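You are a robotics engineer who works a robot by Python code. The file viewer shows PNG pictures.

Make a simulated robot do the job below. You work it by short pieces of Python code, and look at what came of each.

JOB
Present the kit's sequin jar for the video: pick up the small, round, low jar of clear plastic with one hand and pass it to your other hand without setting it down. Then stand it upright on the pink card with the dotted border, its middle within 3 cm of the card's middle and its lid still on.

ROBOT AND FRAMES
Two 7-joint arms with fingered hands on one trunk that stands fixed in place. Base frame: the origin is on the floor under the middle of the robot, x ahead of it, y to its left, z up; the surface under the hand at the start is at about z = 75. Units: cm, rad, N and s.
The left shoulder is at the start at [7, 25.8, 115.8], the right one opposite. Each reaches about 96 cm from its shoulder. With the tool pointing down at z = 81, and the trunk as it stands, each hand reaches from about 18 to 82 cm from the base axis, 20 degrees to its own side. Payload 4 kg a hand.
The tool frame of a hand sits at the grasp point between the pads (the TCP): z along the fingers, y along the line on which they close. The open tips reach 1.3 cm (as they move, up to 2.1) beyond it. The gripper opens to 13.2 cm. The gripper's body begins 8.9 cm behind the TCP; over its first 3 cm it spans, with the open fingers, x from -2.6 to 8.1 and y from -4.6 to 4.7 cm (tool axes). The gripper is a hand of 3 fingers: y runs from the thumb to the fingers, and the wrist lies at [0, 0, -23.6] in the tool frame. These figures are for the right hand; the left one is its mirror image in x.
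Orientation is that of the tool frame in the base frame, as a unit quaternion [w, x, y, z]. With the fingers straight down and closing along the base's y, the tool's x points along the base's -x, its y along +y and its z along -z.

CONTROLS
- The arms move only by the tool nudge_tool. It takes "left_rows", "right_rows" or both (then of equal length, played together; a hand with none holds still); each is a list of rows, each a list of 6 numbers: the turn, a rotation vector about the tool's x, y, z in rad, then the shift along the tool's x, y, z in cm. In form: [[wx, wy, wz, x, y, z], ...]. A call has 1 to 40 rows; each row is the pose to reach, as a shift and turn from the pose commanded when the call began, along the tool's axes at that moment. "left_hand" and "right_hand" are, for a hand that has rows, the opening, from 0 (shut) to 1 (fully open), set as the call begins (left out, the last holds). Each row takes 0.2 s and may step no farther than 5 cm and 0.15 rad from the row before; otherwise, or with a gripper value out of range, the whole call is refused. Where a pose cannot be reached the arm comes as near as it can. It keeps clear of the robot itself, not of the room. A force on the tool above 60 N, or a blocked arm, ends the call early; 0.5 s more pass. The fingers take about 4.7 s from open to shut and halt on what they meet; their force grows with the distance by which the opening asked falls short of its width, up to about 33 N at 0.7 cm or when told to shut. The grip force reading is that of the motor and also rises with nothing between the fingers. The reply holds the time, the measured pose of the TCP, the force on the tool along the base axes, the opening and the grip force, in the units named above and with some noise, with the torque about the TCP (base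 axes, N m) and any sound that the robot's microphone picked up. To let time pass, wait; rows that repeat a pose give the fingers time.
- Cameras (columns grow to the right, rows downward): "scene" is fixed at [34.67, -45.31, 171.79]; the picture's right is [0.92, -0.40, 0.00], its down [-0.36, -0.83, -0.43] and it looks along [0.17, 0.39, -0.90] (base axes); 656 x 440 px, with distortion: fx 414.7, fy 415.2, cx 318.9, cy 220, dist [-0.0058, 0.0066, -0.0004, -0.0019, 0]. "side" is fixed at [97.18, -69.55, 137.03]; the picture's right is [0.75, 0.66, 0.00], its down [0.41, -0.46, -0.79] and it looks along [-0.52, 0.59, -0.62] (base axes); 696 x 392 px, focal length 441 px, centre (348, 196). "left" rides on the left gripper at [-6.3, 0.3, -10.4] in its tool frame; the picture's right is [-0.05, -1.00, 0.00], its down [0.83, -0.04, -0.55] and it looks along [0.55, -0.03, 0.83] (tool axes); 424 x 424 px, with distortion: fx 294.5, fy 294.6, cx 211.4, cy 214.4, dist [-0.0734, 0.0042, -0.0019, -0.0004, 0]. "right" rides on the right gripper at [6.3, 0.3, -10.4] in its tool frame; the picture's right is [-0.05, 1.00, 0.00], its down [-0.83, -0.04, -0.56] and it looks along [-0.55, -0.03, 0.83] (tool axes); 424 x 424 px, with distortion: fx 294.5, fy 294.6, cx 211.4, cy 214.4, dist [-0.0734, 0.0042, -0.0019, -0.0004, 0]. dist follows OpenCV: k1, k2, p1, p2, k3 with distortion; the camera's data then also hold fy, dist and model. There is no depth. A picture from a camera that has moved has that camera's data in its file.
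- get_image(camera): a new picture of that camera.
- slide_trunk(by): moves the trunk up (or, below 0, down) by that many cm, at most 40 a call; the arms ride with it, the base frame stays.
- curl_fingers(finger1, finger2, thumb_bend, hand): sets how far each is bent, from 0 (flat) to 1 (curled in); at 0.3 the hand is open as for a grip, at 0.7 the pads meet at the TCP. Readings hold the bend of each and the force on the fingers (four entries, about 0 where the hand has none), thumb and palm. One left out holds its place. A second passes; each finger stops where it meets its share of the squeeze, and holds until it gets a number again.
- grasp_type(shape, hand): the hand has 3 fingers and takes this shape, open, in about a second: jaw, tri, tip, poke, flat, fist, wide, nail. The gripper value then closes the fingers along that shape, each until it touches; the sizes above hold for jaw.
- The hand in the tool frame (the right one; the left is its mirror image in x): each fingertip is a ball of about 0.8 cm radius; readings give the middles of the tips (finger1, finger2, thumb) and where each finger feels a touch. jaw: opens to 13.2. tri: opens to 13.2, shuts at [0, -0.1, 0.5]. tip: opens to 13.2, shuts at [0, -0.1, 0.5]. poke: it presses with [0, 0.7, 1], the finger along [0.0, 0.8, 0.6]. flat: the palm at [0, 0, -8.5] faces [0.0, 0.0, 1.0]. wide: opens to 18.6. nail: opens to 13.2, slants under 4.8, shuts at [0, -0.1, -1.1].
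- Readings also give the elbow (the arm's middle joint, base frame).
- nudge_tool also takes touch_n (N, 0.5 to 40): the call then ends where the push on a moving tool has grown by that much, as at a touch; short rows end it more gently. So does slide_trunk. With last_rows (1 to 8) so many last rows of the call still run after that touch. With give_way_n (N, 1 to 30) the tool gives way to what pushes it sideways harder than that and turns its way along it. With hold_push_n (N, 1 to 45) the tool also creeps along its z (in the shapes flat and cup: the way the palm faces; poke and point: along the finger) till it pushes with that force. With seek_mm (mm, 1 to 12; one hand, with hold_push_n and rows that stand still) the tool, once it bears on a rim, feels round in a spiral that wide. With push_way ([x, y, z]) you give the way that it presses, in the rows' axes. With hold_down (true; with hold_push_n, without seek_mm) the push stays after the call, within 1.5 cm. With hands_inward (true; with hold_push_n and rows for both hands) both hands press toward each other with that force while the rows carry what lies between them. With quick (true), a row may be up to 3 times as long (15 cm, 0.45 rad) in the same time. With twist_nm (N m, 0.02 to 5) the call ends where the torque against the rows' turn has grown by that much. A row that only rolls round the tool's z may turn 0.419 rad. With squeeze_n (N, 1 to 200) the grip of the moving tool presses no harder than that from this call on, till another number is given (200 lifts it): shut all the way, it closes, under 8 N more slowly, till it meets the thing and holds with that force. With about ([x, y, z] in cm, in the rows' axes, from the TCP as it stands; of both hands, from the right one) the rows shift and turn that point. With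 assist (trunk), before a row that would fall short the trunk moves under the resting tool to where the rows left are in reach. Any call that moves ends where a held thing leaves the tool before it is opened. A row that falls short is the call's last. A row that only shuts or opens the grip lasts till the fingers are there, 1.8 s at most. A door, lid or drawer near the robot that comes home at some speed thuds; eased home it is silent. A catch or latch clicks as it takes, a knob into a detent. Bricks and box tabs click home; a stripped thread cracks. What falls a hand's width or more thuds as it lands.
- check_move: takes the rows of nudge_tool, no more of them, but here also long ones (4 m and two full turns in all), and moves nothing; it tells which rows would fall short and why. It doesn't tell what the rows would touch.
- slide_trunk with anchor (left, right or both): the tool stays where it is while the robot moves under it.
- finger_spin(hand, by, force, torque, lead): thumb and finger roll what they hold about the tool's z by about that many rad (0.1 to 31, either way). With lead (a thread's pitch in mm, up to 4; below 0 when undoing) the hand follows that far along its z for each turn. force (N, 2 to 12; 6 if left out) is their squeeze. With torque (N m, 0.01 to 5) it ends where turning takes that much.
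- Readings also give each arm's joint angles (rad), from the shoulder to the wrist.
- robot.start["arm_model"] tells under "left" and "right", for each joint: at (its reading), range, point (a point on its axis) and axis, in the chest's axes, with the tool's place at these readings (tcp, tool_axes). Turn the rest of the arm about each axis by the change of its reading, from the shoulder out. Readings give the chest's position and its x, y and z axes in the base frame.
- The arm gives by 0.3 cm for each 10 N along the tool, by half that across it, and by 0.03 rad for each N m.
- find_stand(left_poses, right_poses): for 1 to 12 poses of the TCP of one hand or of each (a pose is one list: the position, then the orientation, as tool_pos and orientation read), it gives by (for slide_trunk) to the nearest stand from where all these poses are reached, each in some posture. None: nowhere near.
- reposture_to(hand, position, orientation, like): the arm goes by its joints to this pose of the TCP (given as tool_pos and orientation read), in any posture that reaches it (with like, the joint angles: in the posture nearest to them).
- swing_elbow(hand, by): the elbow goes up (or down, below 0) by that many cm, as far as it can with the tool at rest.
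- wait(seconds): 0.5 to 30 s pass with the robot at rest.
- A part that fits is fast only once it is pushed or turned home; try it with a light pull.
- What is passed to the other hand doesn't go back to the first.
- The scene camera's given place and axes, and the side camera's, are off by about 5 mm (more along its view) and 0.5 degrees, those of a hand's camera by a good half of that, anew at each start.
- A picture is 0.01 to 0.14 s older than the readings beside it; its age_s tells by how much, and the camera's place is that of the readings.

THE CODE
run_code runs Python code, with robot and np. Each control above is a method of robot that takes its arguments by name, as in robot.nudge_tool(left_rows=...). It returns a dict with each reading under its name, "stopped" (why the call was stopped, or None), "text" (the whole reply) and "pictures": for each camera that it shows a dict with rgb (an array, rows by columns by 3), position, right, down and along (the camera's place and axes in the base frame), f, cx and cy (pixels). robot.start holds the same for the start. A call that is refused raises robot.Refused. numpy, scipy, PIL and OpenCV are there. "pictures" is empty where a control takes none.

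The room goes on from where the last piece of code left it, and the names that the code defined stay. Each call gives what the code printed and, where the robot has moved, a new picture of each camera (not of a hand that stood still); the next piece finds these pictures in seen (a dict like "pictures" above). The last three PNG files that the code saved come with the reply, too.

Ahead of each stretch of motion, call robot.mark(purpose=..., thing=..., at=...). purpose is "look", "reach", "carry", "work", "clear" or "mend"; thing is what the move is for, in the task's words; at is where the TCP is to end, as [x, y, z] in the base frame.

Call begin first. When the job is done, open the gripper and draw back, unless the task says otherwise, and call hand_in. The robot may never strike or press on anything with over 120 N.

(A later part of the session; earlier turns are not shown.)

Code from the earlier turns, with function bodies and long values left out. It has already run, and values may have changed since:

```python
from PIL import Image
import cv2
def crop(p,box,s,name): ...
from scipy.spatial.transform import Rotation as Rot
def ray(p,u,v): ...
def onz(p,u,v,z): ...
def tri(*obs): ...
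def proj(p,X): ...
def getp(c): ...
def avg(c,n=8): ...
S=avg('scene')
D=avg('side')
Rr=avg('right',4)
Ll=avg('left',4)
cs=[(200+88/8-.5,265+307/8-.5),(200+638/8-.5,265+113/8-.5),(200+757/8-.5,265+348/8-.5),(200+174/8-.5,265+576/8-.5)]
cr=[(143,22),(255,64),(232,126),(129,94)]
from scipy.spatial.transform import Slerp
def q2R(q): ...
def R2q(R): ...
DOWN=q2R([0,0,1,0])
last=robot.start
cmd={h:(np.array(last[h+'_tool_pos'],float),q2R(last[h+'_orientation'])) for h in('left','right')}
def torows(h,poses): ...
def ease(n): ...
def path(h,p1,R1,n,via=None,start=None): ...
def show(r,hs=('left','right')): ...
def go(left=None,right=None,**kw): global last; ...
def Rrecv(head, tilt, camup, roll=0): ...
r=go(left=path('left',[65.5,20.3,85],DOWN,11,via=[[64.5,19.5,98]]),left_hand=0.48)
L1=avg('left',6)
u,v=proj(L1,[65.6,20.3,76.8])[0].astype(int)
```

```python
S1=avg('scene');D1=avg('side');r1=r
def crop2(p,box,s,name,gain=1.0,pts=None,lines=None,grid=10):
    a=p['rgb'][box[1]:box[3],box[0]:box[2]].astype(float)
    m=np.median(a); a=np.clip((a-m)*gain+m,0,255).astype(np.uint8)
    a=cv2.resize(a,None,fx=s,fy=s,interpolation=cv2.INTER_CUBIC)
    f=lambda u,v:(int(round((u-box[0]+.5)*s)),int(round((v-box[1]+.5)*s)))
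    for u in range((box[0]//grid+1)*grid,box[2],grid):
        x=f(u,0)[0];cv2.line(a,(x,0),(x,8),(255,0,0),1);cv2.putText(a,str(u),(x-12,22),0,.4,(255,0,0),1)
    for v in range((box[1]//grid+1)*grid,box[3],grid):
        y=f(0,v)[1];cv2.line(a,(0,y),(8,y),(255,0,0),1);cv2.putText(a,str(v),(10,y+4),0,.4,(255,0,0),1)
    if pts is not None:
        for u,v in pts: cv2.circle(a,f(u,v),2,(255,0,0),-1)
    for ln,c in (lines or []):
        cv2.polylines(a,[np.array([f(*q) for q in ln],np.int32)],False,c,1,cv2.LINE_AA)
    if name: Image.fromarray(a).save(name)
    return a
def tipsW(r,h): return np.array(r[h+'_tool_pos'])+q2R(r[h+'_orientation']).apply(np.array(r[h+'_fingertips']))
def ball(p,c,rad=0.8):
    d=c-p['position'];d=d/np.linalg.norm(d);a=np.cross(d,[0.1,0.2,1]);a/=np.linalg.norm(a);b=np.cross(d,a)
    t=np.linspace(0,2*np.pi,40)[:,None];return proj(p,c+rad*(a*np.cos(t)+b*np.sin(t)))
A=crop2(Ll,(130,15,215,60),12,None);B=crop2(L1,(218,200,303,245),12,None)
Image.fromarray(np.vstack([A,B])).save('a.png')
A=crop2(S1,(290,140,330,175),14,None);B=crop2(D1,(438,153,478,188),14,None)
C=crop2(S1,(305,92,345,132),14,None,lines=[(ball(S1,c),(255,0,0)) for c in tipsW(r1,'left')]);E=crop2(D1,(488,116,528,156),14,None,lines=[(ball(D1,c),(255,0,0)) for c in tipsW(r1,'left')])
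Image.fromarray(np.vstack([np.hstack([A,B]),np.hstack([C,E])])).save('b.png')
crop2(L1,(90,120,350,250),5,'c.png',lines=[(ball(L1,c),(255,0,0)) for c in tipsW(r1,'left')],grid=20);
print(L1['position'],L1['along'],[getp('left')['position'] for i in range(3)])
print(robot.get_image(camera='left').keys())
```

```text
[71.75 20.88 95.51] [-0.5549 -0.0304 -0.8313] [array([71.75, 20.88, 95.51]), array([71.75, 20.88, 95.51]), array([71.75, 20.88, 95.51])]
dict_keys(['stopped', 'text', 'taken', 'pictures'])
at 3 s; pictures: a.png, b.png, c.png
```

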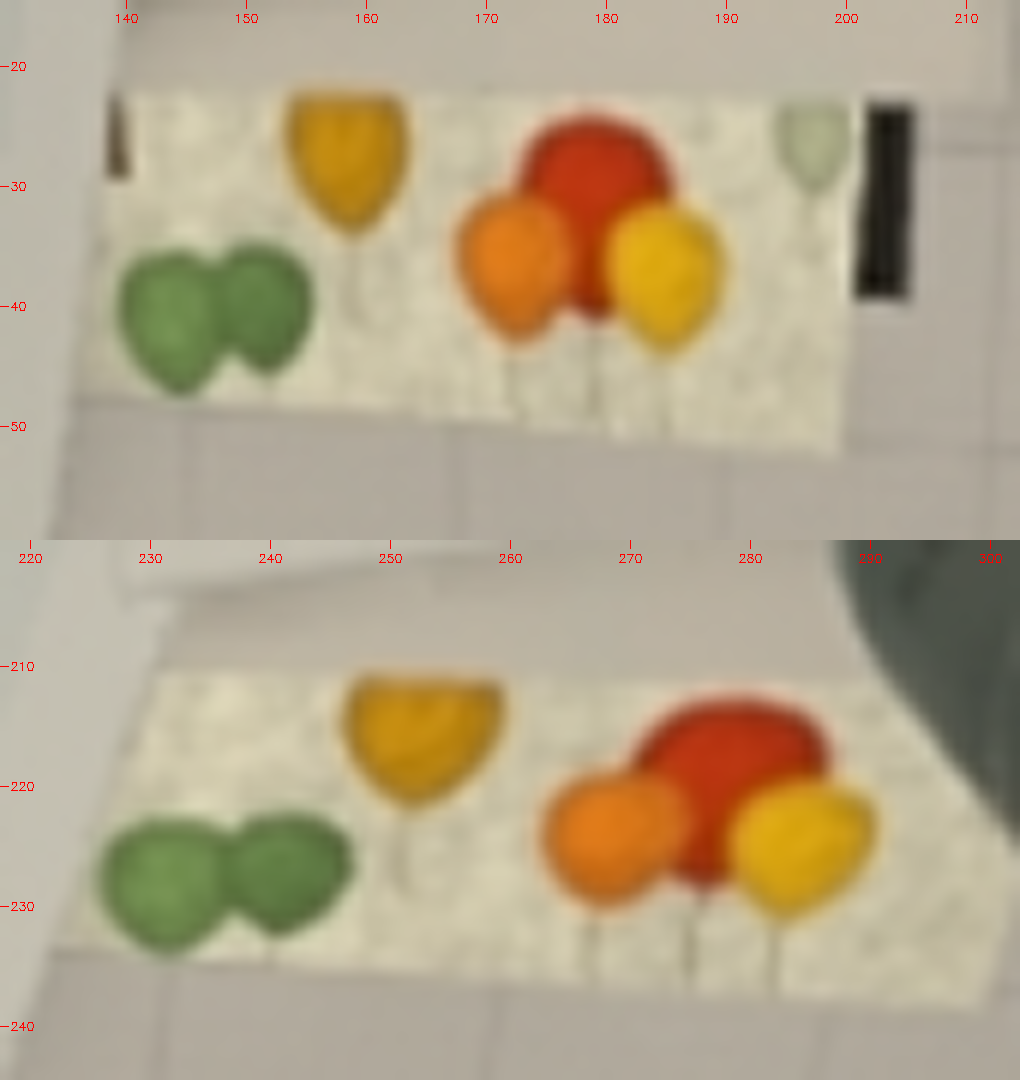

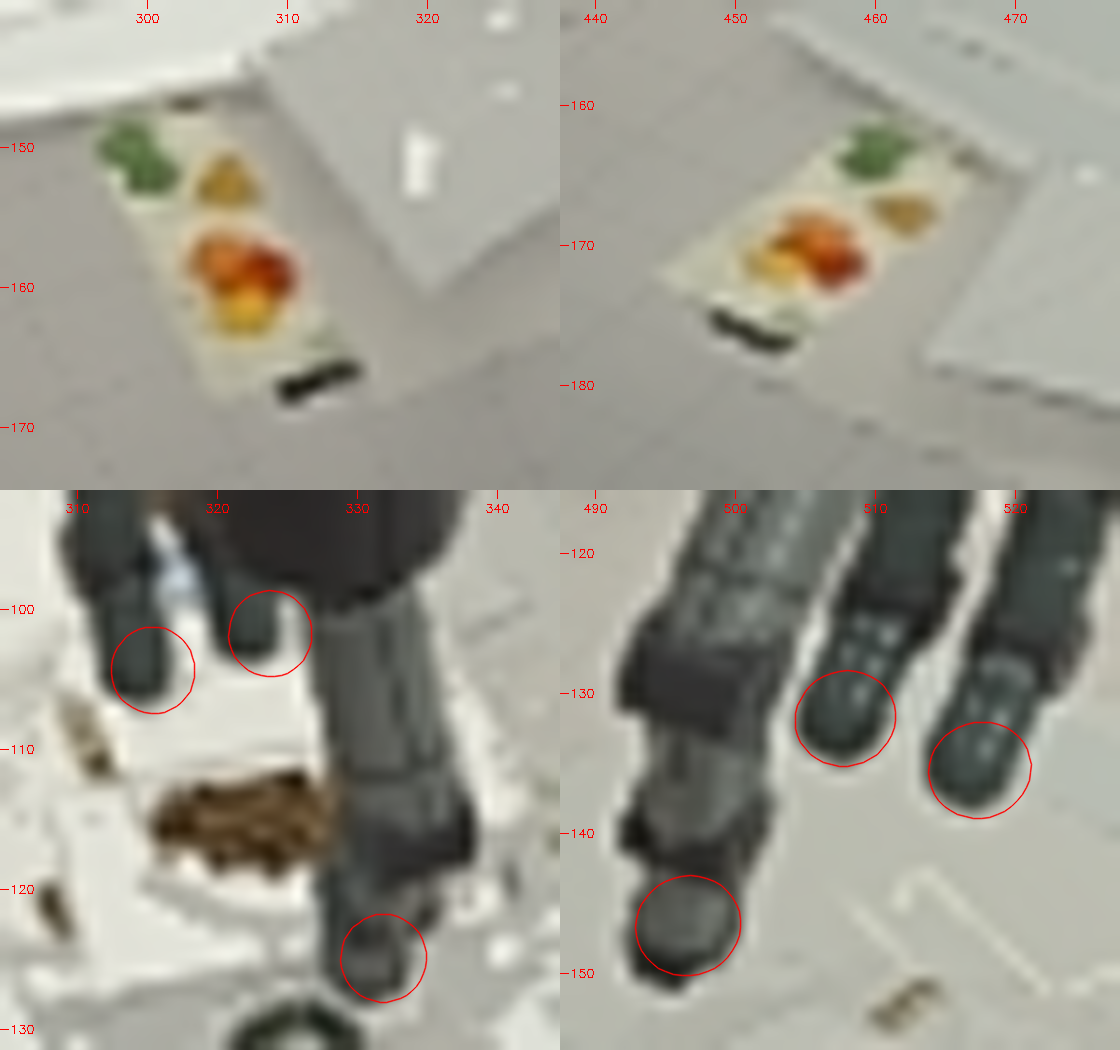

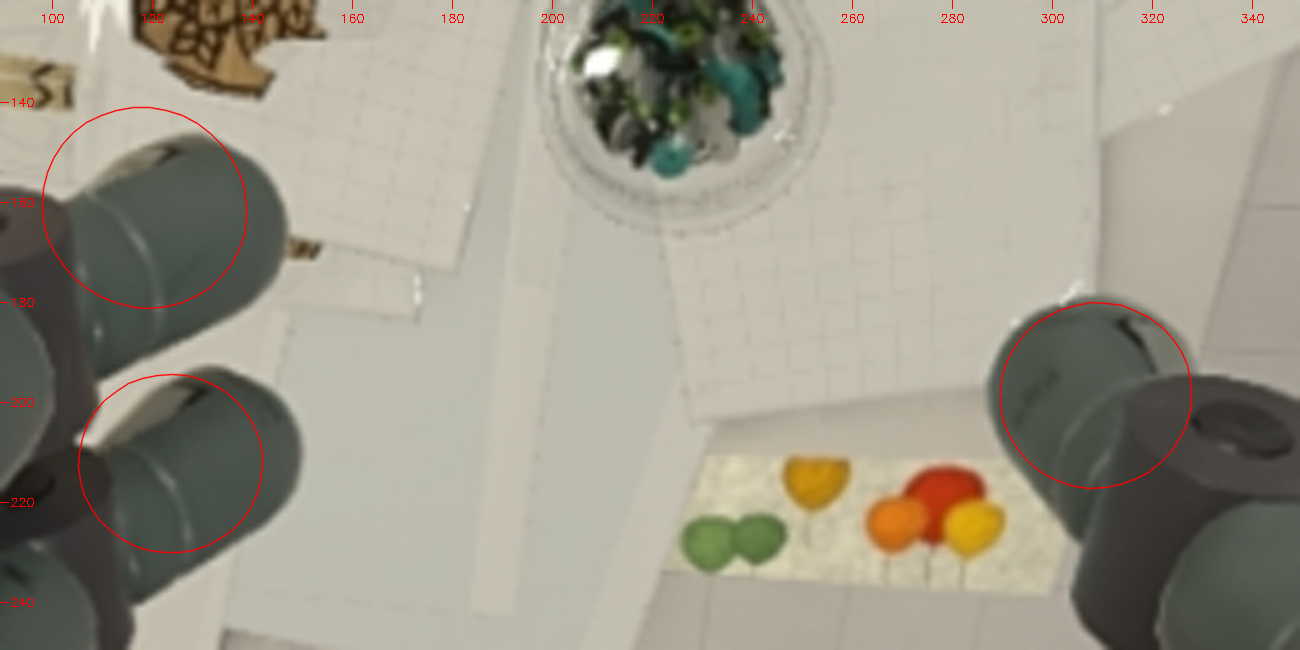

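```python
from scipy.optimize import least_squares
def adj(p,d):
    M=np.stack([p['right'],p['down'],p['along']],1)
    q=dict(p);q['position']=p['position']+M@d[:3];M2=M@Rot.from_rotvec(d[3:]).as_matrix()
    q['right'],q['down'],q['along']=M2.T;return q
views={'S':(S,'scene'),'D':(D,'side'),'L0':(Ll,'left'),'L1':(L1,'left'),'R0':(Rr,'right')}
feat={
'or':dict(L0=(172.4,36.3),L1=(268.6,224.2),S=(305,157.8),D=(455.3,169.2)),
'ye':dict(L0=(185,37.2),L1=(284.1,224.9),S=(306.9,161.7),D=(452.7,171.4)),
'go':dict(L0=(158.4,27.5),L1=(252.5,215.6),S=(305.7,152.9),D=(462.1,167.9)),
'gr':dict(L0=(147.4,40.7),L1=(236.3,227.7),S=(299.2,151.0),D=(460,163.5)),
'bk':dict(L0=(203.3,31.3),S=(312.2,166.8),D=(451.1,176.1)),
'm1':dict(S=(318,248),D=(366,208)),'m2':dict(S=(479,181),D=(589,330)),'m3':dict(S=(375,31),D=(677,167)),'m4':dict(S=(237,74),D=(499,108)),
'seq':dict(L1=(225,132.5),S=(325.5,132.2),D=(497.5,168.7)),
'pk':dict(L1=(309,195.5),S=(320.2,160.6),D=(463.3,178.2)),
}
for i,(a,b) in enumerate(zip([(112,316),(626,130),(728,340),(188,548)],[(214,140),(845,370),(719,709),(141,517)])):
    feat['c%d'%i]=dict(D=(200+a[0]/8-.5,265+a[1]/8-.5),R0=(110+b[0]/6-.5,5+b[1]/6-.5))
tw=np.array(r1['left_tool_pos'])+q2R(r1['left_orientation']).apply([[-1.2,3.92,.58],[1.2,3.92,.58],[0,-4.08,.48]])
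known=[(tw[0],dict(L1=(128.5,165),S=(322.3,101.2),D=(517,135.2))),(tw[1],dict(L1=(133,210),S=(314.3,104.1),D=(507.6,131.7))),(tw[2],dict(L1=(308,198.5),S=(330.8,125),D=(496.2,147)))]
cams=['scene','side','left','right'];names=list(feat)
def res(x):
    d=dict(zip(cams,x[:24].reshape(4,6)));zm,zt=x[24:26];X=dict(zip(names,x[26:].reshape(-1,3)))
    V={k:adj(p,d[c]) for k,(p,c) in views.items()};o=[]
    for c in cams:
        s=1 if c in('scene','side') else .55
        o+=list(d[c][:3]/(np.array([.35,.35,.6])*s))+list(d[c][3:]/(.006*s))
    for n in names:
        for k,uv in feat[n].items():
            sg=1.2 if n[0] in'mp' else (0.8 if k[0] in 'LR' else .3)
            o+=list((proj(V[k],X[n])[0]-uv)/sg)
        if n[0]=='m': o.append((X[n][2]-zm)/.02)
        if n in('or','ye','go','gr','bk'): o.append((X[n][2]-zm-.05)/.05)
        if n[0]=='c': o.append((X[n][2]-zt)/.02)
    o.append((zm-zt-.2)/.12);o.append((zt-75)/.35)
    for Xk,ob in known:
        for k,uv in ob.items(): o+=list((proj(V[k],Xk)[0]-uv)/(3.5 if k[0] in 'LR' else .6))
    return np.array(o)
x0=np.r_[np.zeros(24),75.2,75,np.ravel([tri(*[(views[k][0],*uv) for k,uv in feat[n].items()])[0] for n in names])]
sol=least_squares(res,x0);x=sol.x;sd=np.sqrt(np.diag(np.linalg.inv(sol.jac.T@sol.jac)))
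dc=dict(zip(cams,x[:24].reshape(4,6)));np.set_printoptions(precision=3,suppress=True)
print(sol.cost,dc,x[24:26],sd[24:26])
for n,X,s in zip(names,x[26:].reshape(-1,3),sd[26:].reshape(-1,3)):print(n,X,s)
crop2(L1,(187,93,267,173),13,'a.png',gain=3);
crop2(avg('side',20),(483,154,513,182),30,'b.png',gain=3,grid=5);
```

```text
10.509736649340073 {'scene': array([ 0.077,  0.034, -0.294, -0.001,  0.001,  0.001]), 'side': array([ 0.103, -0.222,  0.387, -0.001,  0.001,  0.002]), 'left': array([-0.194,  0.053, -0.441, -0.002, -0.   , -0.001]), 'right': array([ 0.011,  0.039,  0.172, -0.001, -0.   ,  0.001])} [75.286 75.064] [0.1   0.139]
or [57.373 15.317 75.331] [0.076 0.091 0.104]
ye [57.376 13.961 75.341] [0.077 0.091 0.104]
go [58.235 16.837 75.332] [0.075 0.09  0.104]
gr [56.877 18.114 75.343] [0.077 0.091 0.104]
bk [58.081 11.935 75.341] [0.08  0.1   0.108]
m1 [ 50.125 -10.614  75.285] [0.242 0.255 0.102]
m2 [ 97.639 -10.611  75.286] [0.204 0.266 0.102]
m3 [97.912 52.012 75.287] [0.247 0.463 0.102]
m4 [50.307 52.417 75.286] [0.29  0.432 0.102]
seq [65.756 19.861 76.976] [0.069 0.085 0.11 ]
pk [60.711 12.687 75.792] [0.145 0.134 0.224]
c0 [ 47.116 -48.184  75.064] [0.204 0.188 0.141]
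c1 [ 51.462 -37.288  75.063] [0.179 0.167 0.14 ]
c2 [ 57.584 -39.75   75.063] [0.168 0.168 0.14 ]
c3 [ 53.222 -50.598  75.066] [0.193 0.192 0.14 ]
at 3 s; pictures: a.png, b.png
```

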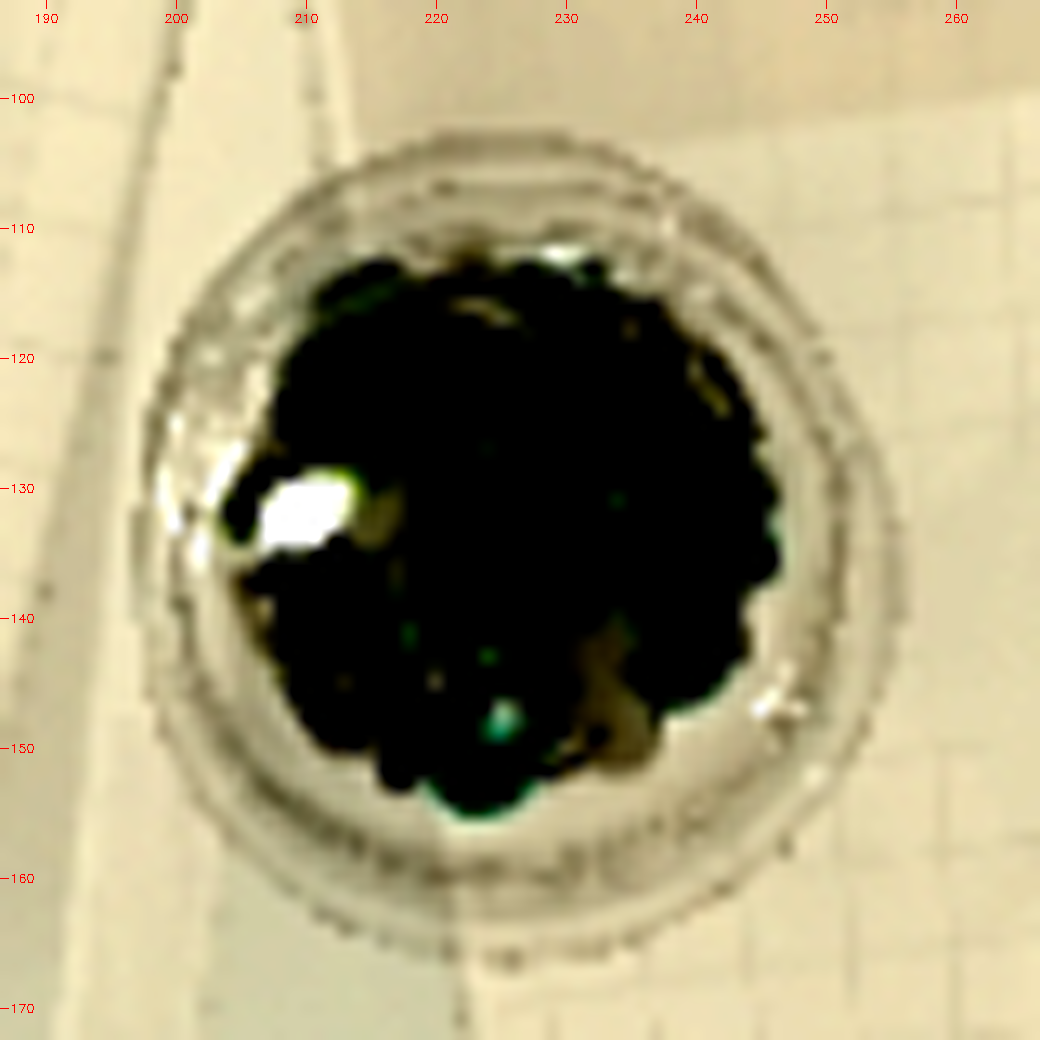

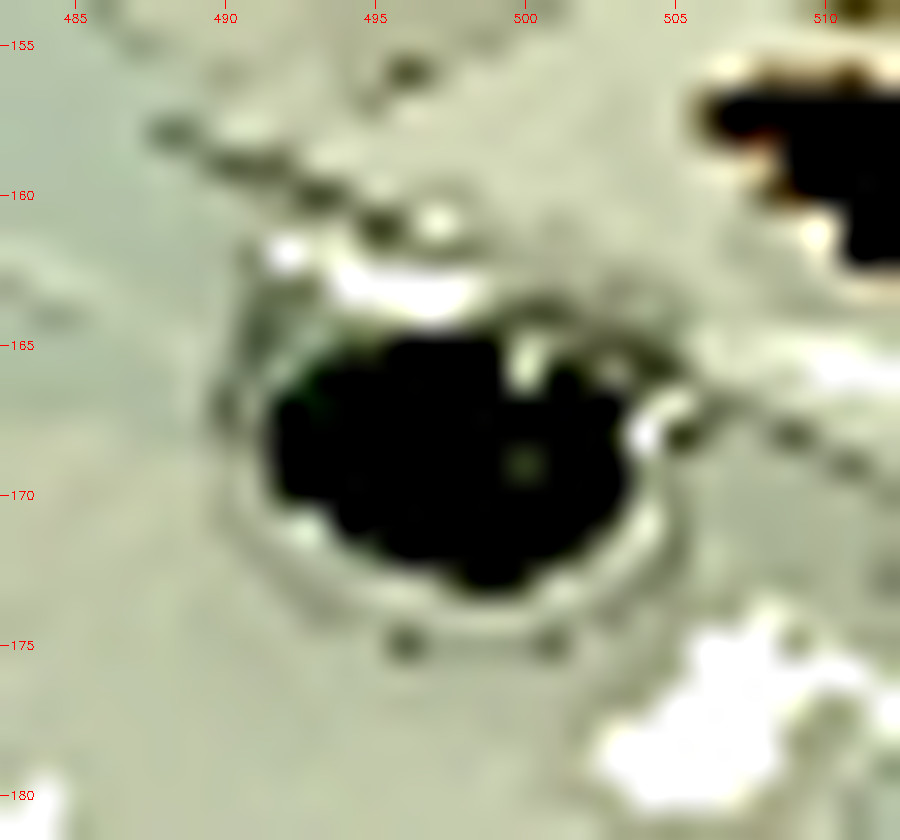

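```python
def circ(c,r,ax=(0,0,1),n=90):
    ax=np.array(ax,float);ax/=np.linalg.norm(ax);a=np.cross([0,1,0],ax);a/=np.linalg.norm(a);b=np.cross(ax,a)
    t=np.linspace(0,2*np.pi,n)[:,None];return np.array(c)+r*(a*np.cos(t)+b*np.sin(t))
La=adj(L1,dc['left']);Da=adj(avg('side',20),dc['side']);Sa=adj(S,dc['scene'])
f1=lambda P:[(187+x/13-.5,93+y/13-.5) for x,y in P]
f2=lambda P:[(483+x/30-.5,154+y/30-.5) for x,y in P]
botL=f1([(510,130),(400,148),(280,222),(190,330),(150,420),(600,143),(700,200),(770,272)])
topL=f1([(131,560),(150,700),(230,848),(345,935),(510,968),(640,947),(790,853),(880,710),(906,580),(885,465)])
botD=f2([(405,655),(555,655),(325,620),(232,530),(680,570),(480,662)])
topD=f2([(245,255),(440,188),(555,215),(640,280)])
def dist(p,C,pts):
    q=proj(p,C);return [np.min(np.linalg.norm(q-np.array(u),axis=1)) for u in pts]
def rj(x):
    c=x[:3];ax=np.array([x[6],x[7],1]);t=c+ax*x[3]
    B=circ(c,x[4],ax,1500);T=circ(t,x[5],ax,1500)
    return np.r_[dist(La,B,botL),dist(La,T,topL),dist(Da,B,botD),np.array(dist(Da,T,topD))*.7,x[6:8]/.1]
sj=least_squares(rj,[65.75,19.85,76.2,1.7,1.75,1.83,0,0],diff_step=None);print(sj.x,sj.cost)
x=sj.x;ax=np.array([x[6],x[7],1]);Cs=[circ(x[:3],x[4],ax),circ(x[:3]+ax*x[3],x[5],ax)]
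A=crop2(La,(187,93,267,173),7,None,gain=1.5,lines=[(proj(La,c),(255,0,0)) for c in Cs])
B=crop2(Da,(483,154,511,182),20,None,gain=2,lines=[(proj(Da,c),(255,0,0)) for c in Cs])
C=crop2(Sa,(312,118,340,146),20,None,gain=2,lines=[(proj(Sa,c),(255,0,0)) for c in Cs])
Image.fromarray(np.hstack([A,B,C])).save('a.png')
crop2(La,(100,0,330,230),4,'b.png',gain=2,grid=20);crop2(Da,(455,140,545,200),12,'c.png',gain=2);
```

```text
[65.717 19.849 76.315  1.959  1.775  1.84   0.014 -0.025] 1.77236587405088
at 3 s; pictures: a.png, b.png, c.png
```

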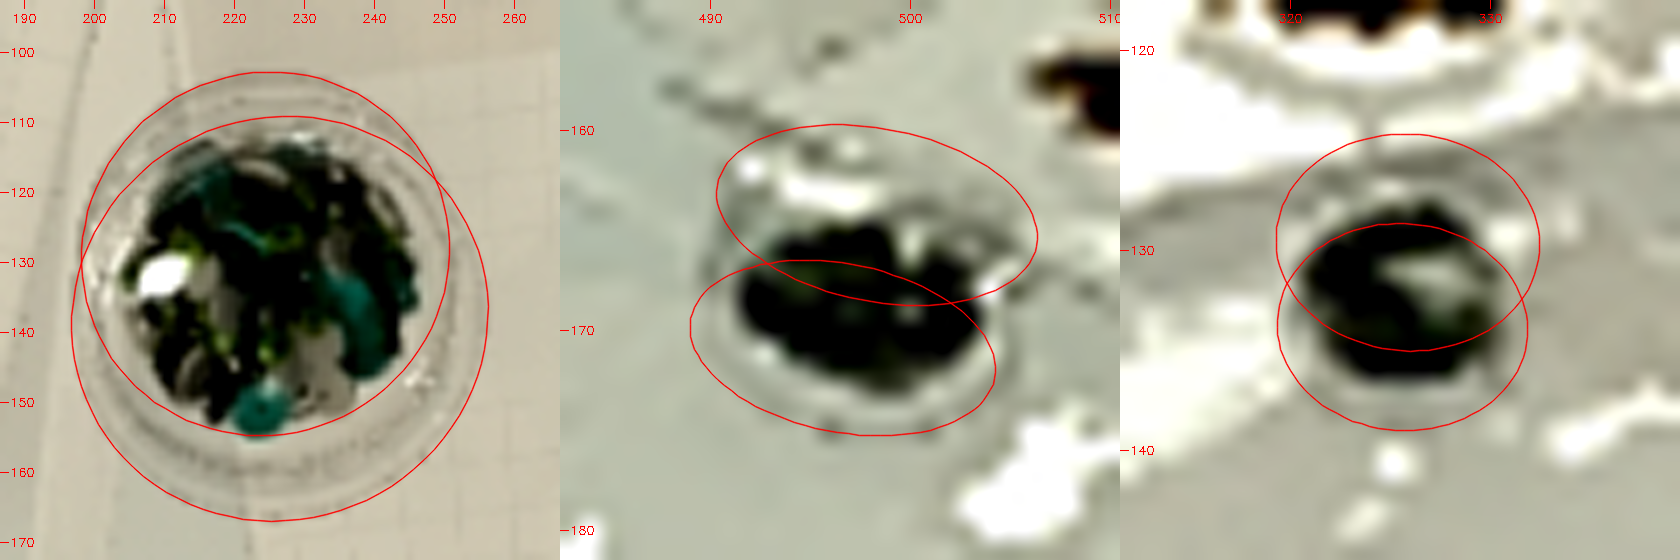

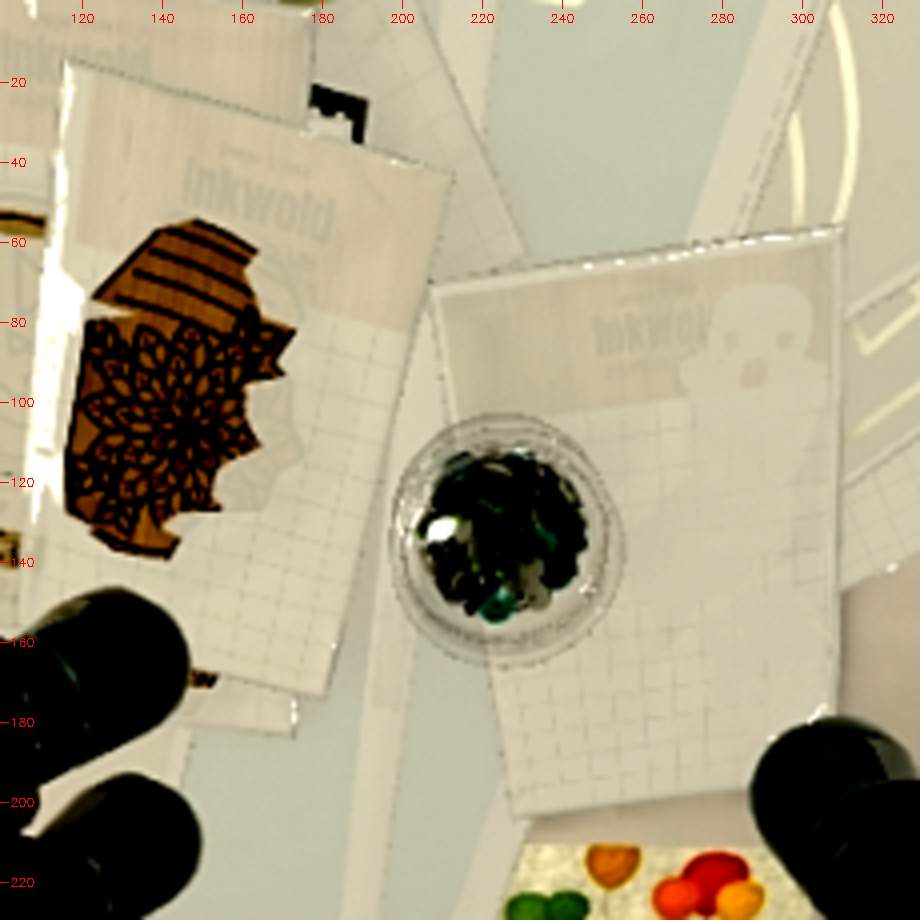

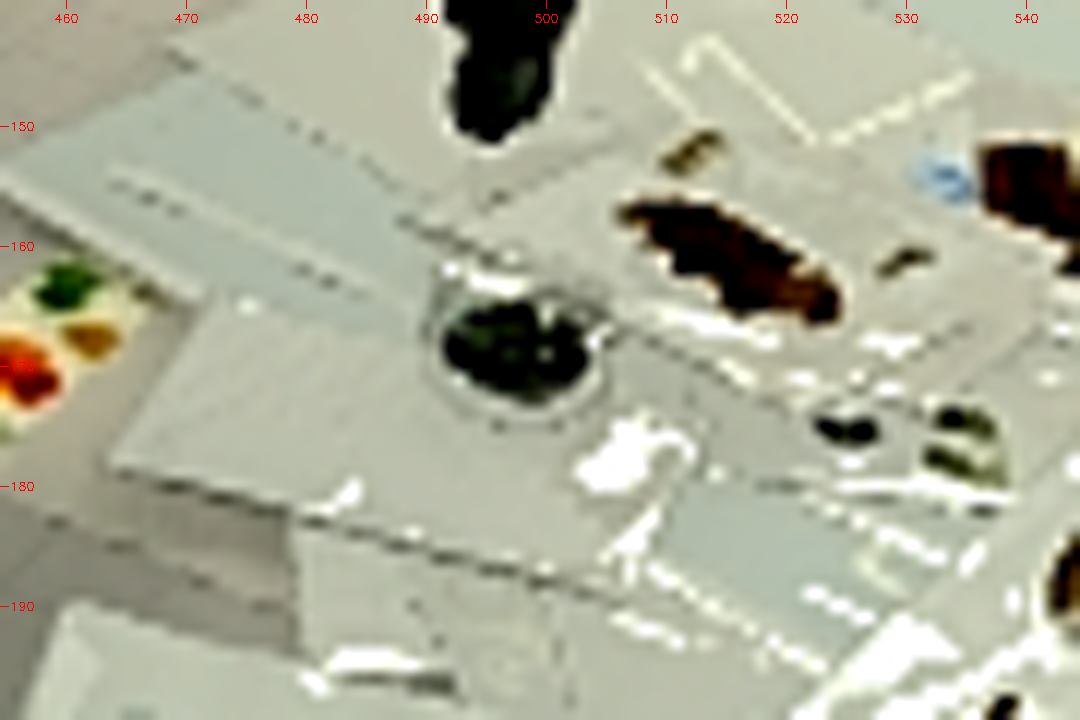

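```python
print('flower',tri((La,143,100),(Sa,321.8,115.4),(Da,515,161)))
print('flower low end',tri((La,142,139),(Sa,315.2,115.5),(Da,506,157.2)))
print('corner',tri((La,181,173.5),(Da,491,159.5)))
print('corner under',tri((La,173,184),(Da,487.6,157.8)))
print('pk far corner',tri((La,310,56),(Da,506.5,188)))
print('pk near corner',tri((La,228,204),(Da,472,164)))
print('black',tri((La,185,26),(Da,525,175.3)))
# edge of flower packet: intersect plane from left cam with rays from side cam
o,a=ray(La,181,173.5);_,b=ray(La,212,43);n=np.cross(a,b)
for uv in((493.3,160),(495.3,161),(508.8,168),(510.8,169),(514,170.5),(519,173)):
    o2,r2=ray(Da,*uv);print(o2+r2*((o-o2)@n)/(r2@n))
```

```text
flower (array([67.424, 25.364, 77.15 ]), [np.float64(0.3524214452283966), np.float64(0.39309424128943754), np.float64(0.18518771574406206)])
flower low end (array([65.208, 25.469, 77.544]), [np.float64(0.2727195685959913), np.float64(0.4746485407380789), np.float64(0.24394767371689882)])
corner (array([62.618, 22.74 , 76.839]), [np.float64(0.04990683700763133), np.float64(0.04990683700761989)])
corner under (array([61.493, 23.367, 76.499]), [np.float64(0.009803346599977026), np.float64(0.009803346599973324)])
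pk far corner (array([70.581, 15.043, 76.3  ]), [np.float64(0.014746029190154828), np.float64(0.014746029190178912)])
pk near corner (array([59.626, 19.084, 75.958]), [np.float64(0.012977935202902519), np.float64(0.012977935202895868)])
black (array([71.664, 22.549, 76.359]), [np.float64(0.02000055131370876), np.float64(0.020000551313698708)])
[63.315 22.584 77.032]
[63.905 22.459 77.059]
[67.796 21.637 77.171]
[68.354 21.519 77.196]
[69.232 21.334 77.261]
[70.594 21.046 77.322]
at 3 s; pictures: none, as the robot has not moved
```

```python
def yaw(d): return Rot.from_euler('z',d,degrees=True)
cmd['left']=(cmd['left'][0]+[0,0.18,0.14],DOWN)
Rg=yaw(86)*DOWN
G=np.array([65.72,19.87,77.85])
robot.mark(purpose="reach",thing="sequin jar",at=G.tolist())
p0=cmd['left'][0];n=17
poses=[]
for i in range(1,n+1):
    t=i/n;s=t*t*(3-2*t)*.4+t*.6;u=min(1,i/15);u=.5*u+.5*u*u*(3-2*u)
    poses.append((np.r_[p0[:2]+(G-p0)[:2]*u,p0[2]+(G-p0)[2]*s],yaw(86*u)*DOWN))
print(robot.check_move(left_rows=torows('left',poses))['text'])
r2=go(left=poses,left_hand=0.44,touch_n=3)
L2=adj(avg('left',8),dc['left']);print(L2['position'])
crop2(L2,(100,100,330,290),5,'a.png',gain=1.3,lines=[(proj(L2,c),(255,0,0)) for c in Cs]+[(ball(L2,c),(0,0,255)) for c in tipsW(r2,'left')],grid=20);
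crop2(L2,(150,130,280,260),8,'b.png',gain=2,grid=20);
```

```text
every row is in reach
left fingertips at the last pose, as now bent (base frame): [[61.9, 21.4, 77.2], [61.7, 19.0, 77.2], [69.8, 19.6, 77.4]]
t 7.5 stopped None
   left_tool_pos: [65.67, 19.83, 77.85]
   left_orientation: [0.0, -0.681, 0.732, 0.0]
   left_contact_force: [1.3, -0.3, 0.5]
   left_ft_torque: [0.05, -0.03, -0.03]
   left_opening: 5.85
   left_finger_force: 0.0
   left_shape: jaw
   left_bend: [0.53, 0.53, 0.52]
   left_finger forces: [0.0, 0.0, 0.0, 0.0, 0.0, 0.0]
   left_fingertips: [[-1.2, 3.71, 0.53], [1.24, 3.71, 0.59], [-0.01, -3.84, 0.42]]
   left_joint angles: [1.513, 0.597, -1.541, 1.147, -1.71, 1.388, 0.489]
   left_elbow: [35.98, 42.24, 108.85]
   left joints allow a turn about the tool's z of: [3.491, -2.443]
   chest position: [3.56, -0.09, 116.55]
[65.67  26.485 88.656]
at 8 s; pictures: scene, left, side, a.png, b.png
```

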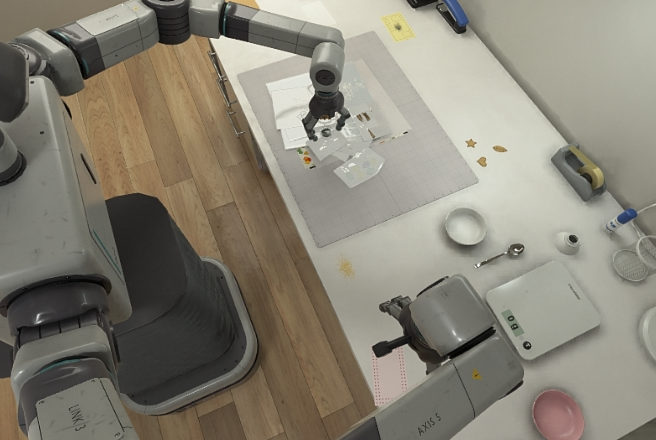

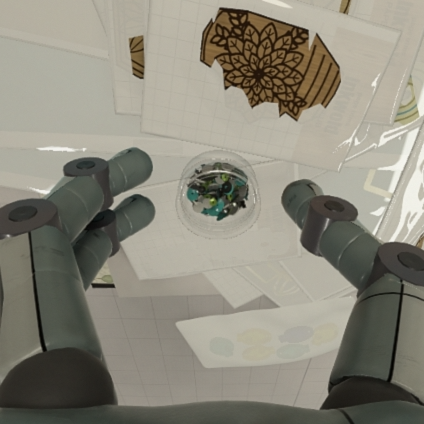

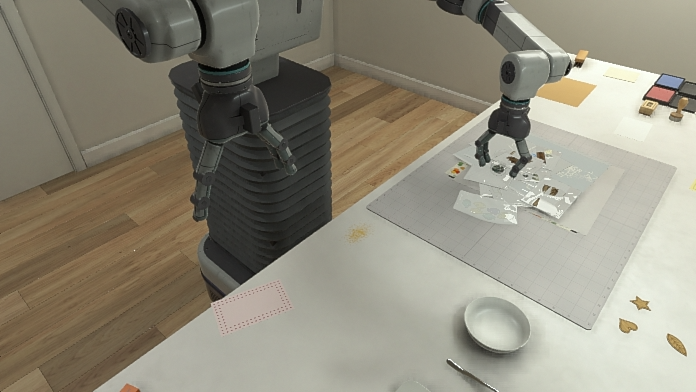

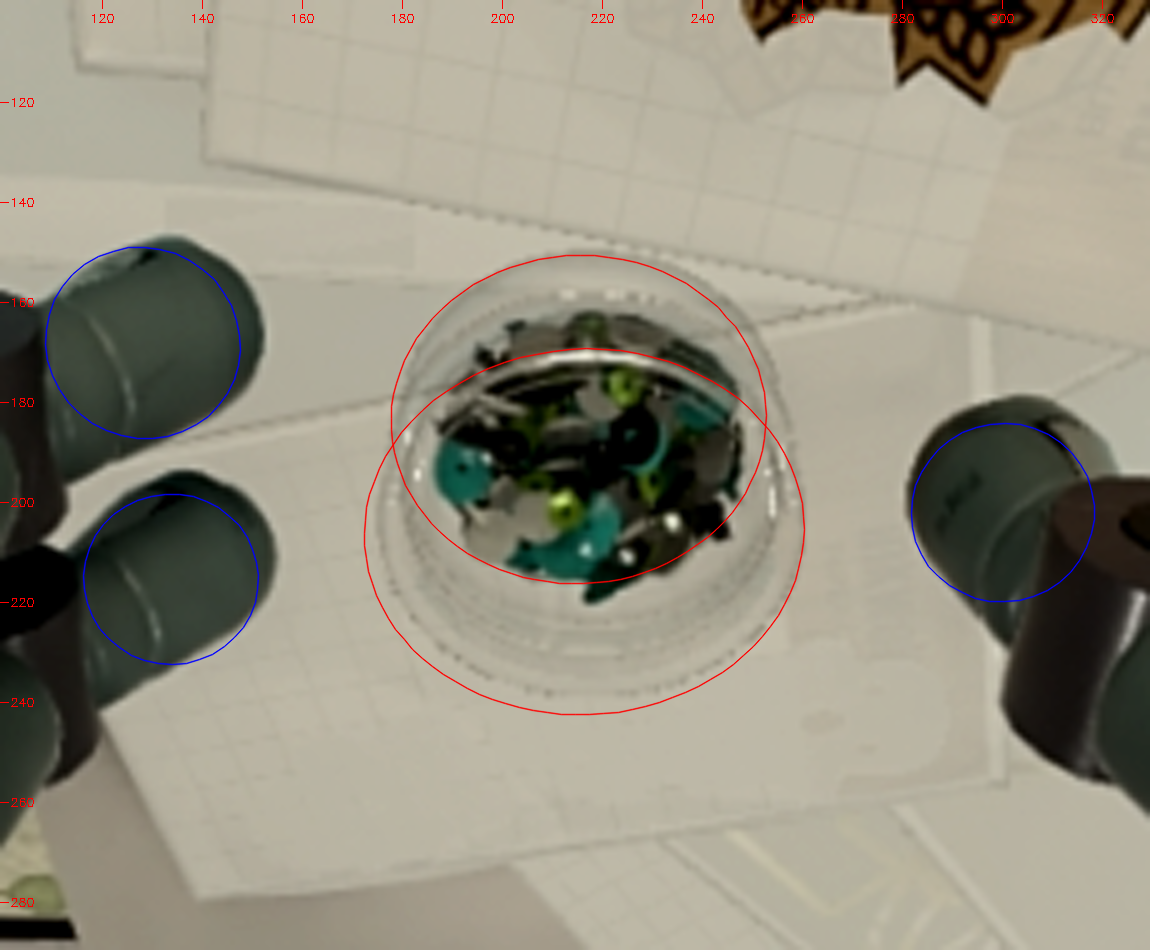

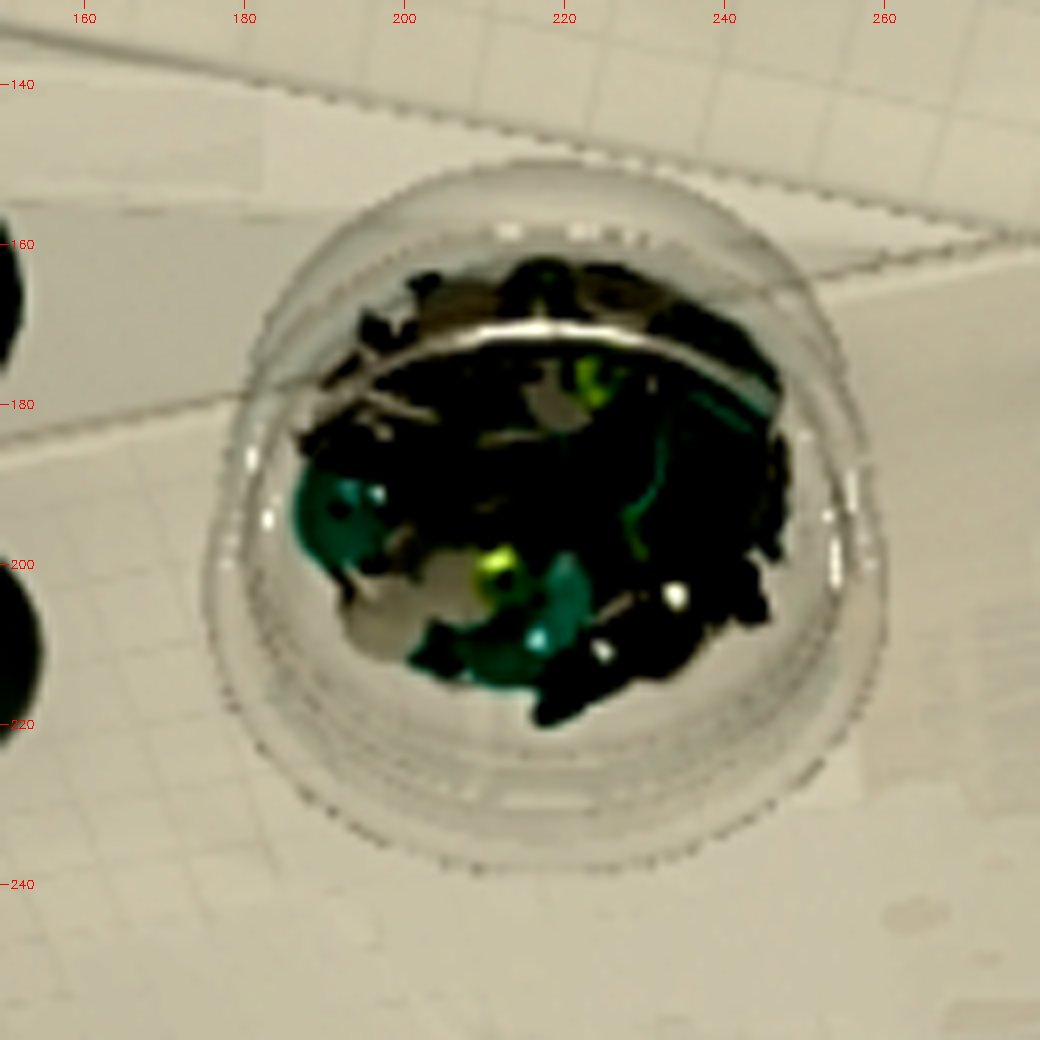

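```python
G2=G+Rg.apply([-0.05,-0.12,0.05])
r3=go(left=[(G2,Rg)]*3,left_hand=0.0,squeeze_n=8)
L3=adj(avg('left',8),dc['left'])
crop2(L3,(100,100,330,290),5,'a.png',gain=1.3,lines=[(proj(L3,c),(255,0,0)) for c in Cs]+[(ball(L3,c),(0,0,255)) for c in tipsW(r3,'left')],grid=20);
```

```text
t 8.6 stopped None
   left_tool_pos: [65.86, 19.9, 77.75]
   left_orientation: [0.0, -0.681, 0.732, 0.0]
   left_contact_force: [-0.2, -1.0, 0.1]
   left_mean force: [0.42, 0.01, -0.03]
   left_ft_torque: [0.0, 0.02, -0.02]
   left_opening: 3.42
   left_finger_force: 0.0
   left_shape: jaw
   left_bend: [0.6, 0.6, 0.6]
   left_finger forces: [0.0, 0.4, 0.0, 0.0, 0.4, 0.1]
   left_fingertips: [[-1.2, 2.49, 0.46], [1.2, 2.5, 0.53], [-0.07, -2.65, 0.38]]
   left_touch: [-, [0.77, 1.97, 0.51], [0.06, -1.77, 0.48]]
   left_joint angles: [1.511, 0.593, -1.541, 1.14, -1.71, 1.388, 0.483]
   left_elbow: [36.18, 42.19, 108.9]
   left joints allow a turn about the tool's z of: [3.491, -2.443]
   chest position: [3.56, -0.09, 116.55]
at 12 s; pictures: scene, left, side, a.png
```

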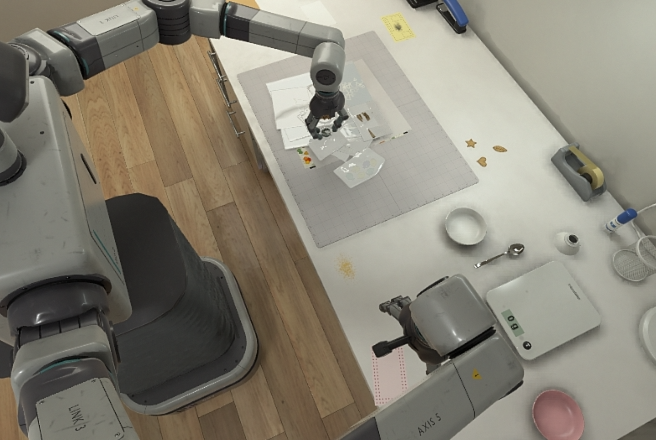

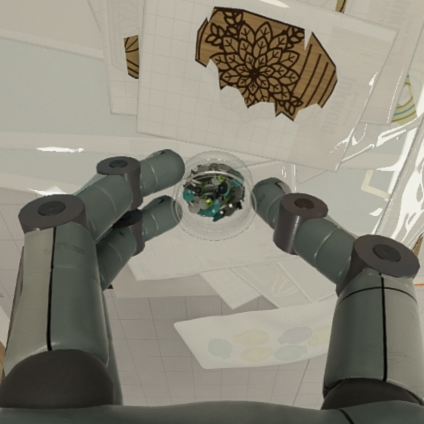

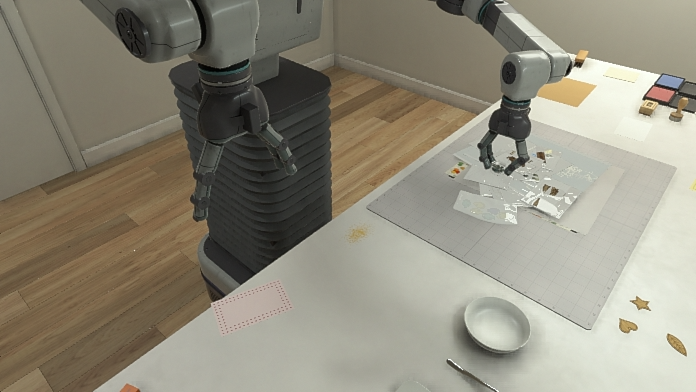

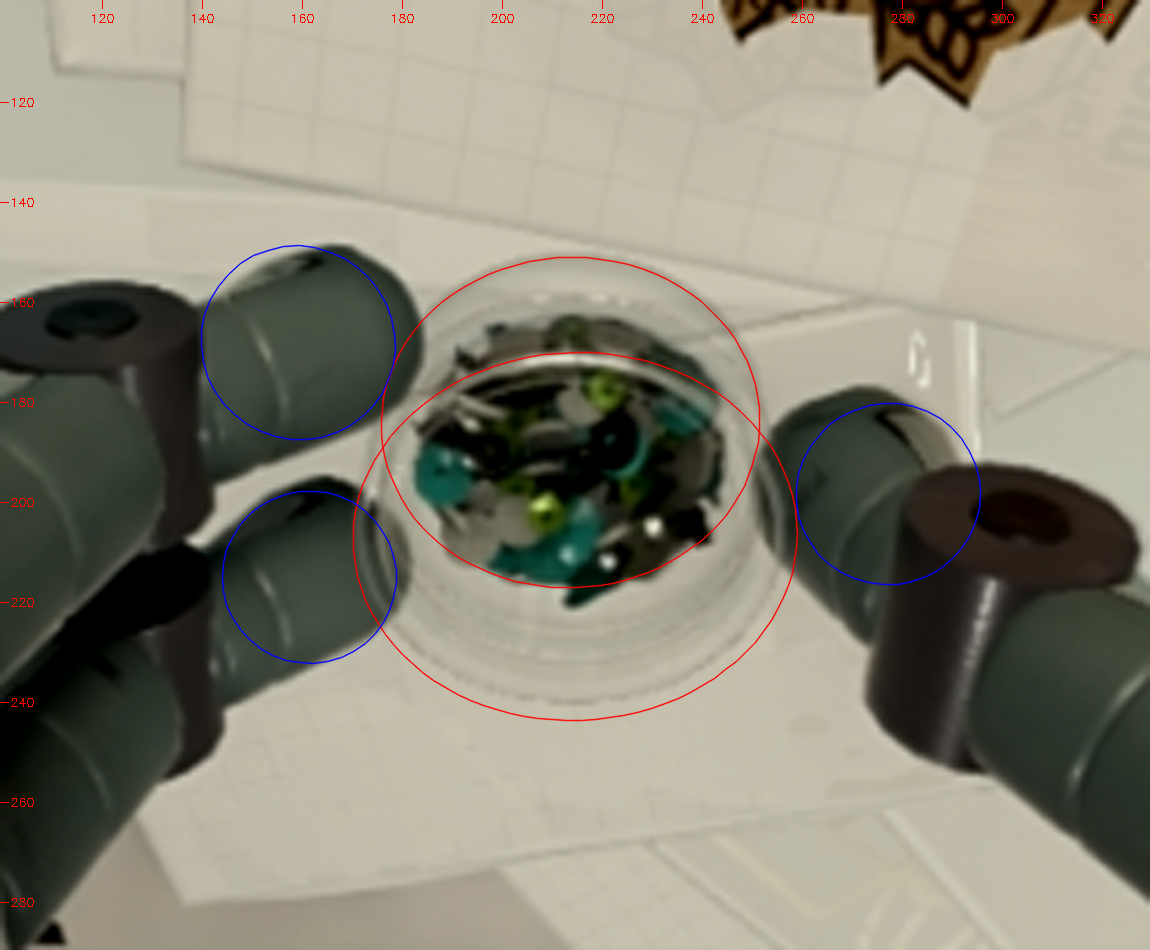

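```python
r4=robot.wait(seconds=0.5);show(r4)
```

```text
t 16.3 stopped None
   left_tool_pos: [65.86, 19.91, 77.75]
   left_orientation: [0.0, -0.681, 0.732, 0.0]
   left_contact_force: [0.7, 0.1, 0.0]
   left_mean force: [0.49, 0.07, -0.21]
   left_ft_torque: [0.0, 0.0, 0.02]
   left_opening: 3.15
   left_finger_force: 7.8
   left_shape: jaw
   left_bend: [0.61, 0.61, 0.61]
   left_finger forces: [3.5, 3.8, 0.0, 0.0, 7.1, 0.1]
   left_fingertips: [[-1.21, 2.23, 0.47], [1.13, 2.28, 0.56], [0.03, -2.46, 0.44]]
   left_touch: [[-0.89, 1.75, 0.48], [0.88, 1.8, 0.53], [0.13, -1.72, 0.3]]
   left_joint angles: [1.511, 0.593, -1.541, 1.14, -1.71, 1.388, 0.483]
   left_elbow: [36.29, 42.15, 109.02]
   right_tool_pos: [53.29, -41.92, 100.21]
   right_orientation: [-0.002, 0.0, 1.0, 0.001]
   right_contact_force: [0.4, -0.4, -0.1]
   right_mean force: [-0.13, -0.01, -0.44]
   right_ft_torque: [0.02, 0.0, 0.0]
   right_opening: 13.2
   right_finger_force: 0.0
   right_shape: jaw
   right_bend: [0.3, 0.3, 0.3]
   right_finger forces: [0.1, 0.1, 0.1, 0.0, 0.0, 0.0]
   right_fingertips: [[1.22, 7.38, 0.46], [-1.2, 7.41, 0.47], [-0.02, -7.51, 0.38]]
   right_joint angles: [-0.178, 2.375, 0.01, 1.682, -0.799, 1.138, 1.665]
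   right_elbow: [18.45, -49.28, 137.74]
   chest position: [3.57, -0.09, 116.55]
at 17 s; pictures: scene, side
```

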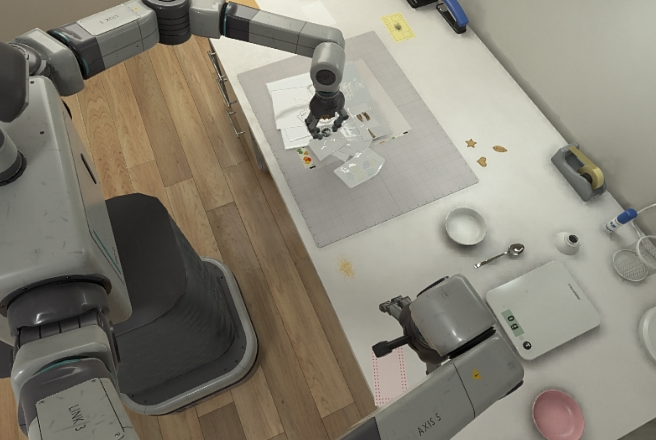

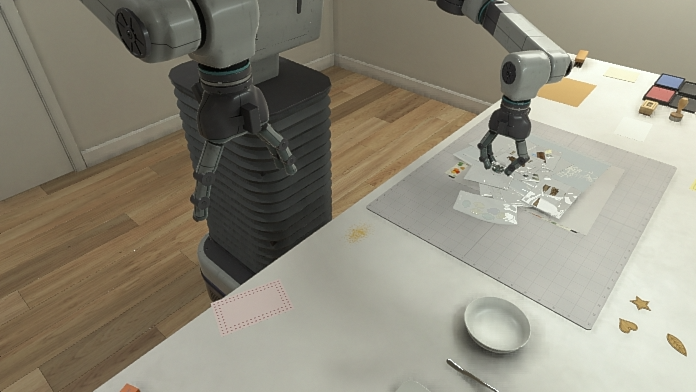

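```python
def tcp_from_cam(p,h):
    sx=-1 if h=='left' else 1
    return p['position']-cmd[h][1].apply([6.3*sx,0.3,-10.4])
pl=tcp_from_cam(getp('left'),'left');print(pl,cmd['left'][0],tcp_from_cam(getp('right'),'right'),cmd['right'][0])
def toolpt(p,uv,xp):
    o,d=ray(p,*uv);o=Rg.inv().apply(o-pl);d=Rg.inv().apply(d);return o+d*(xp-o[0])/d[0]
for nm,uv,xp in(('f dist',(117,164),-2.15),('f prox',(49,208),-2.25),('t dist',(304,204),-1.05),('t prox',(386,256),-1.15),('f base',(62,410),-2.3),('t base',(375,420),-1.25)):
    print(nm,toolpt(L3,uv,xp))
for nm,uv,xp in(('f dist',(87,165),-2.15),('f prox',(22,213),-2.25),('t dist',(333,205),-1.05),('t prox',(410,260),-1.15)):
    print('open5.85',nm,toolpt(L3,uv,xp))
print('radius',np.linalg.norm(toolpt(L3,(140,165),-2.1)-toolpt(L3,(96,166),-2.1))/2,np.linalg.norm(toolpt(L3,(353,252),-1.1)-toolpt(L3,(421,262),-1.1))/2)
crop2(avg('scene',8),(295,75,365,150),12,'a.png');crop2(avg('side',8),(465,90,545,185),10,'b.png');
```

```text
[65.77  19.954 77.72 ] [65.843 19.912 77.8  ] [ 53.219 -41.759 100.147] [ 53.33 -41.95 100.1 ]
f dist [-2.15   3.529 -1.482]
f prox [-2.25   4.485 -4.528]
t dist [-1.05  -3.171 -1.753]
t prox [-1.15  -4.846 -4.615]
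f base [-2.3    2.208 -9.243]
t base [-1.25  -2.504 -8.925]
open5.85 f dist [-2.15   4.512 -1.662]
open5.85 f prox [-2.25  5.06 -4.81]
open5.85 t dist [-1.05  -4.277 -1.727]
open5.85 t prox [-1.15  -5.521 -4.764]
radius 0.7438045240382122 0.995126026309146
at 28 s; pictures: a.png, b.png
```

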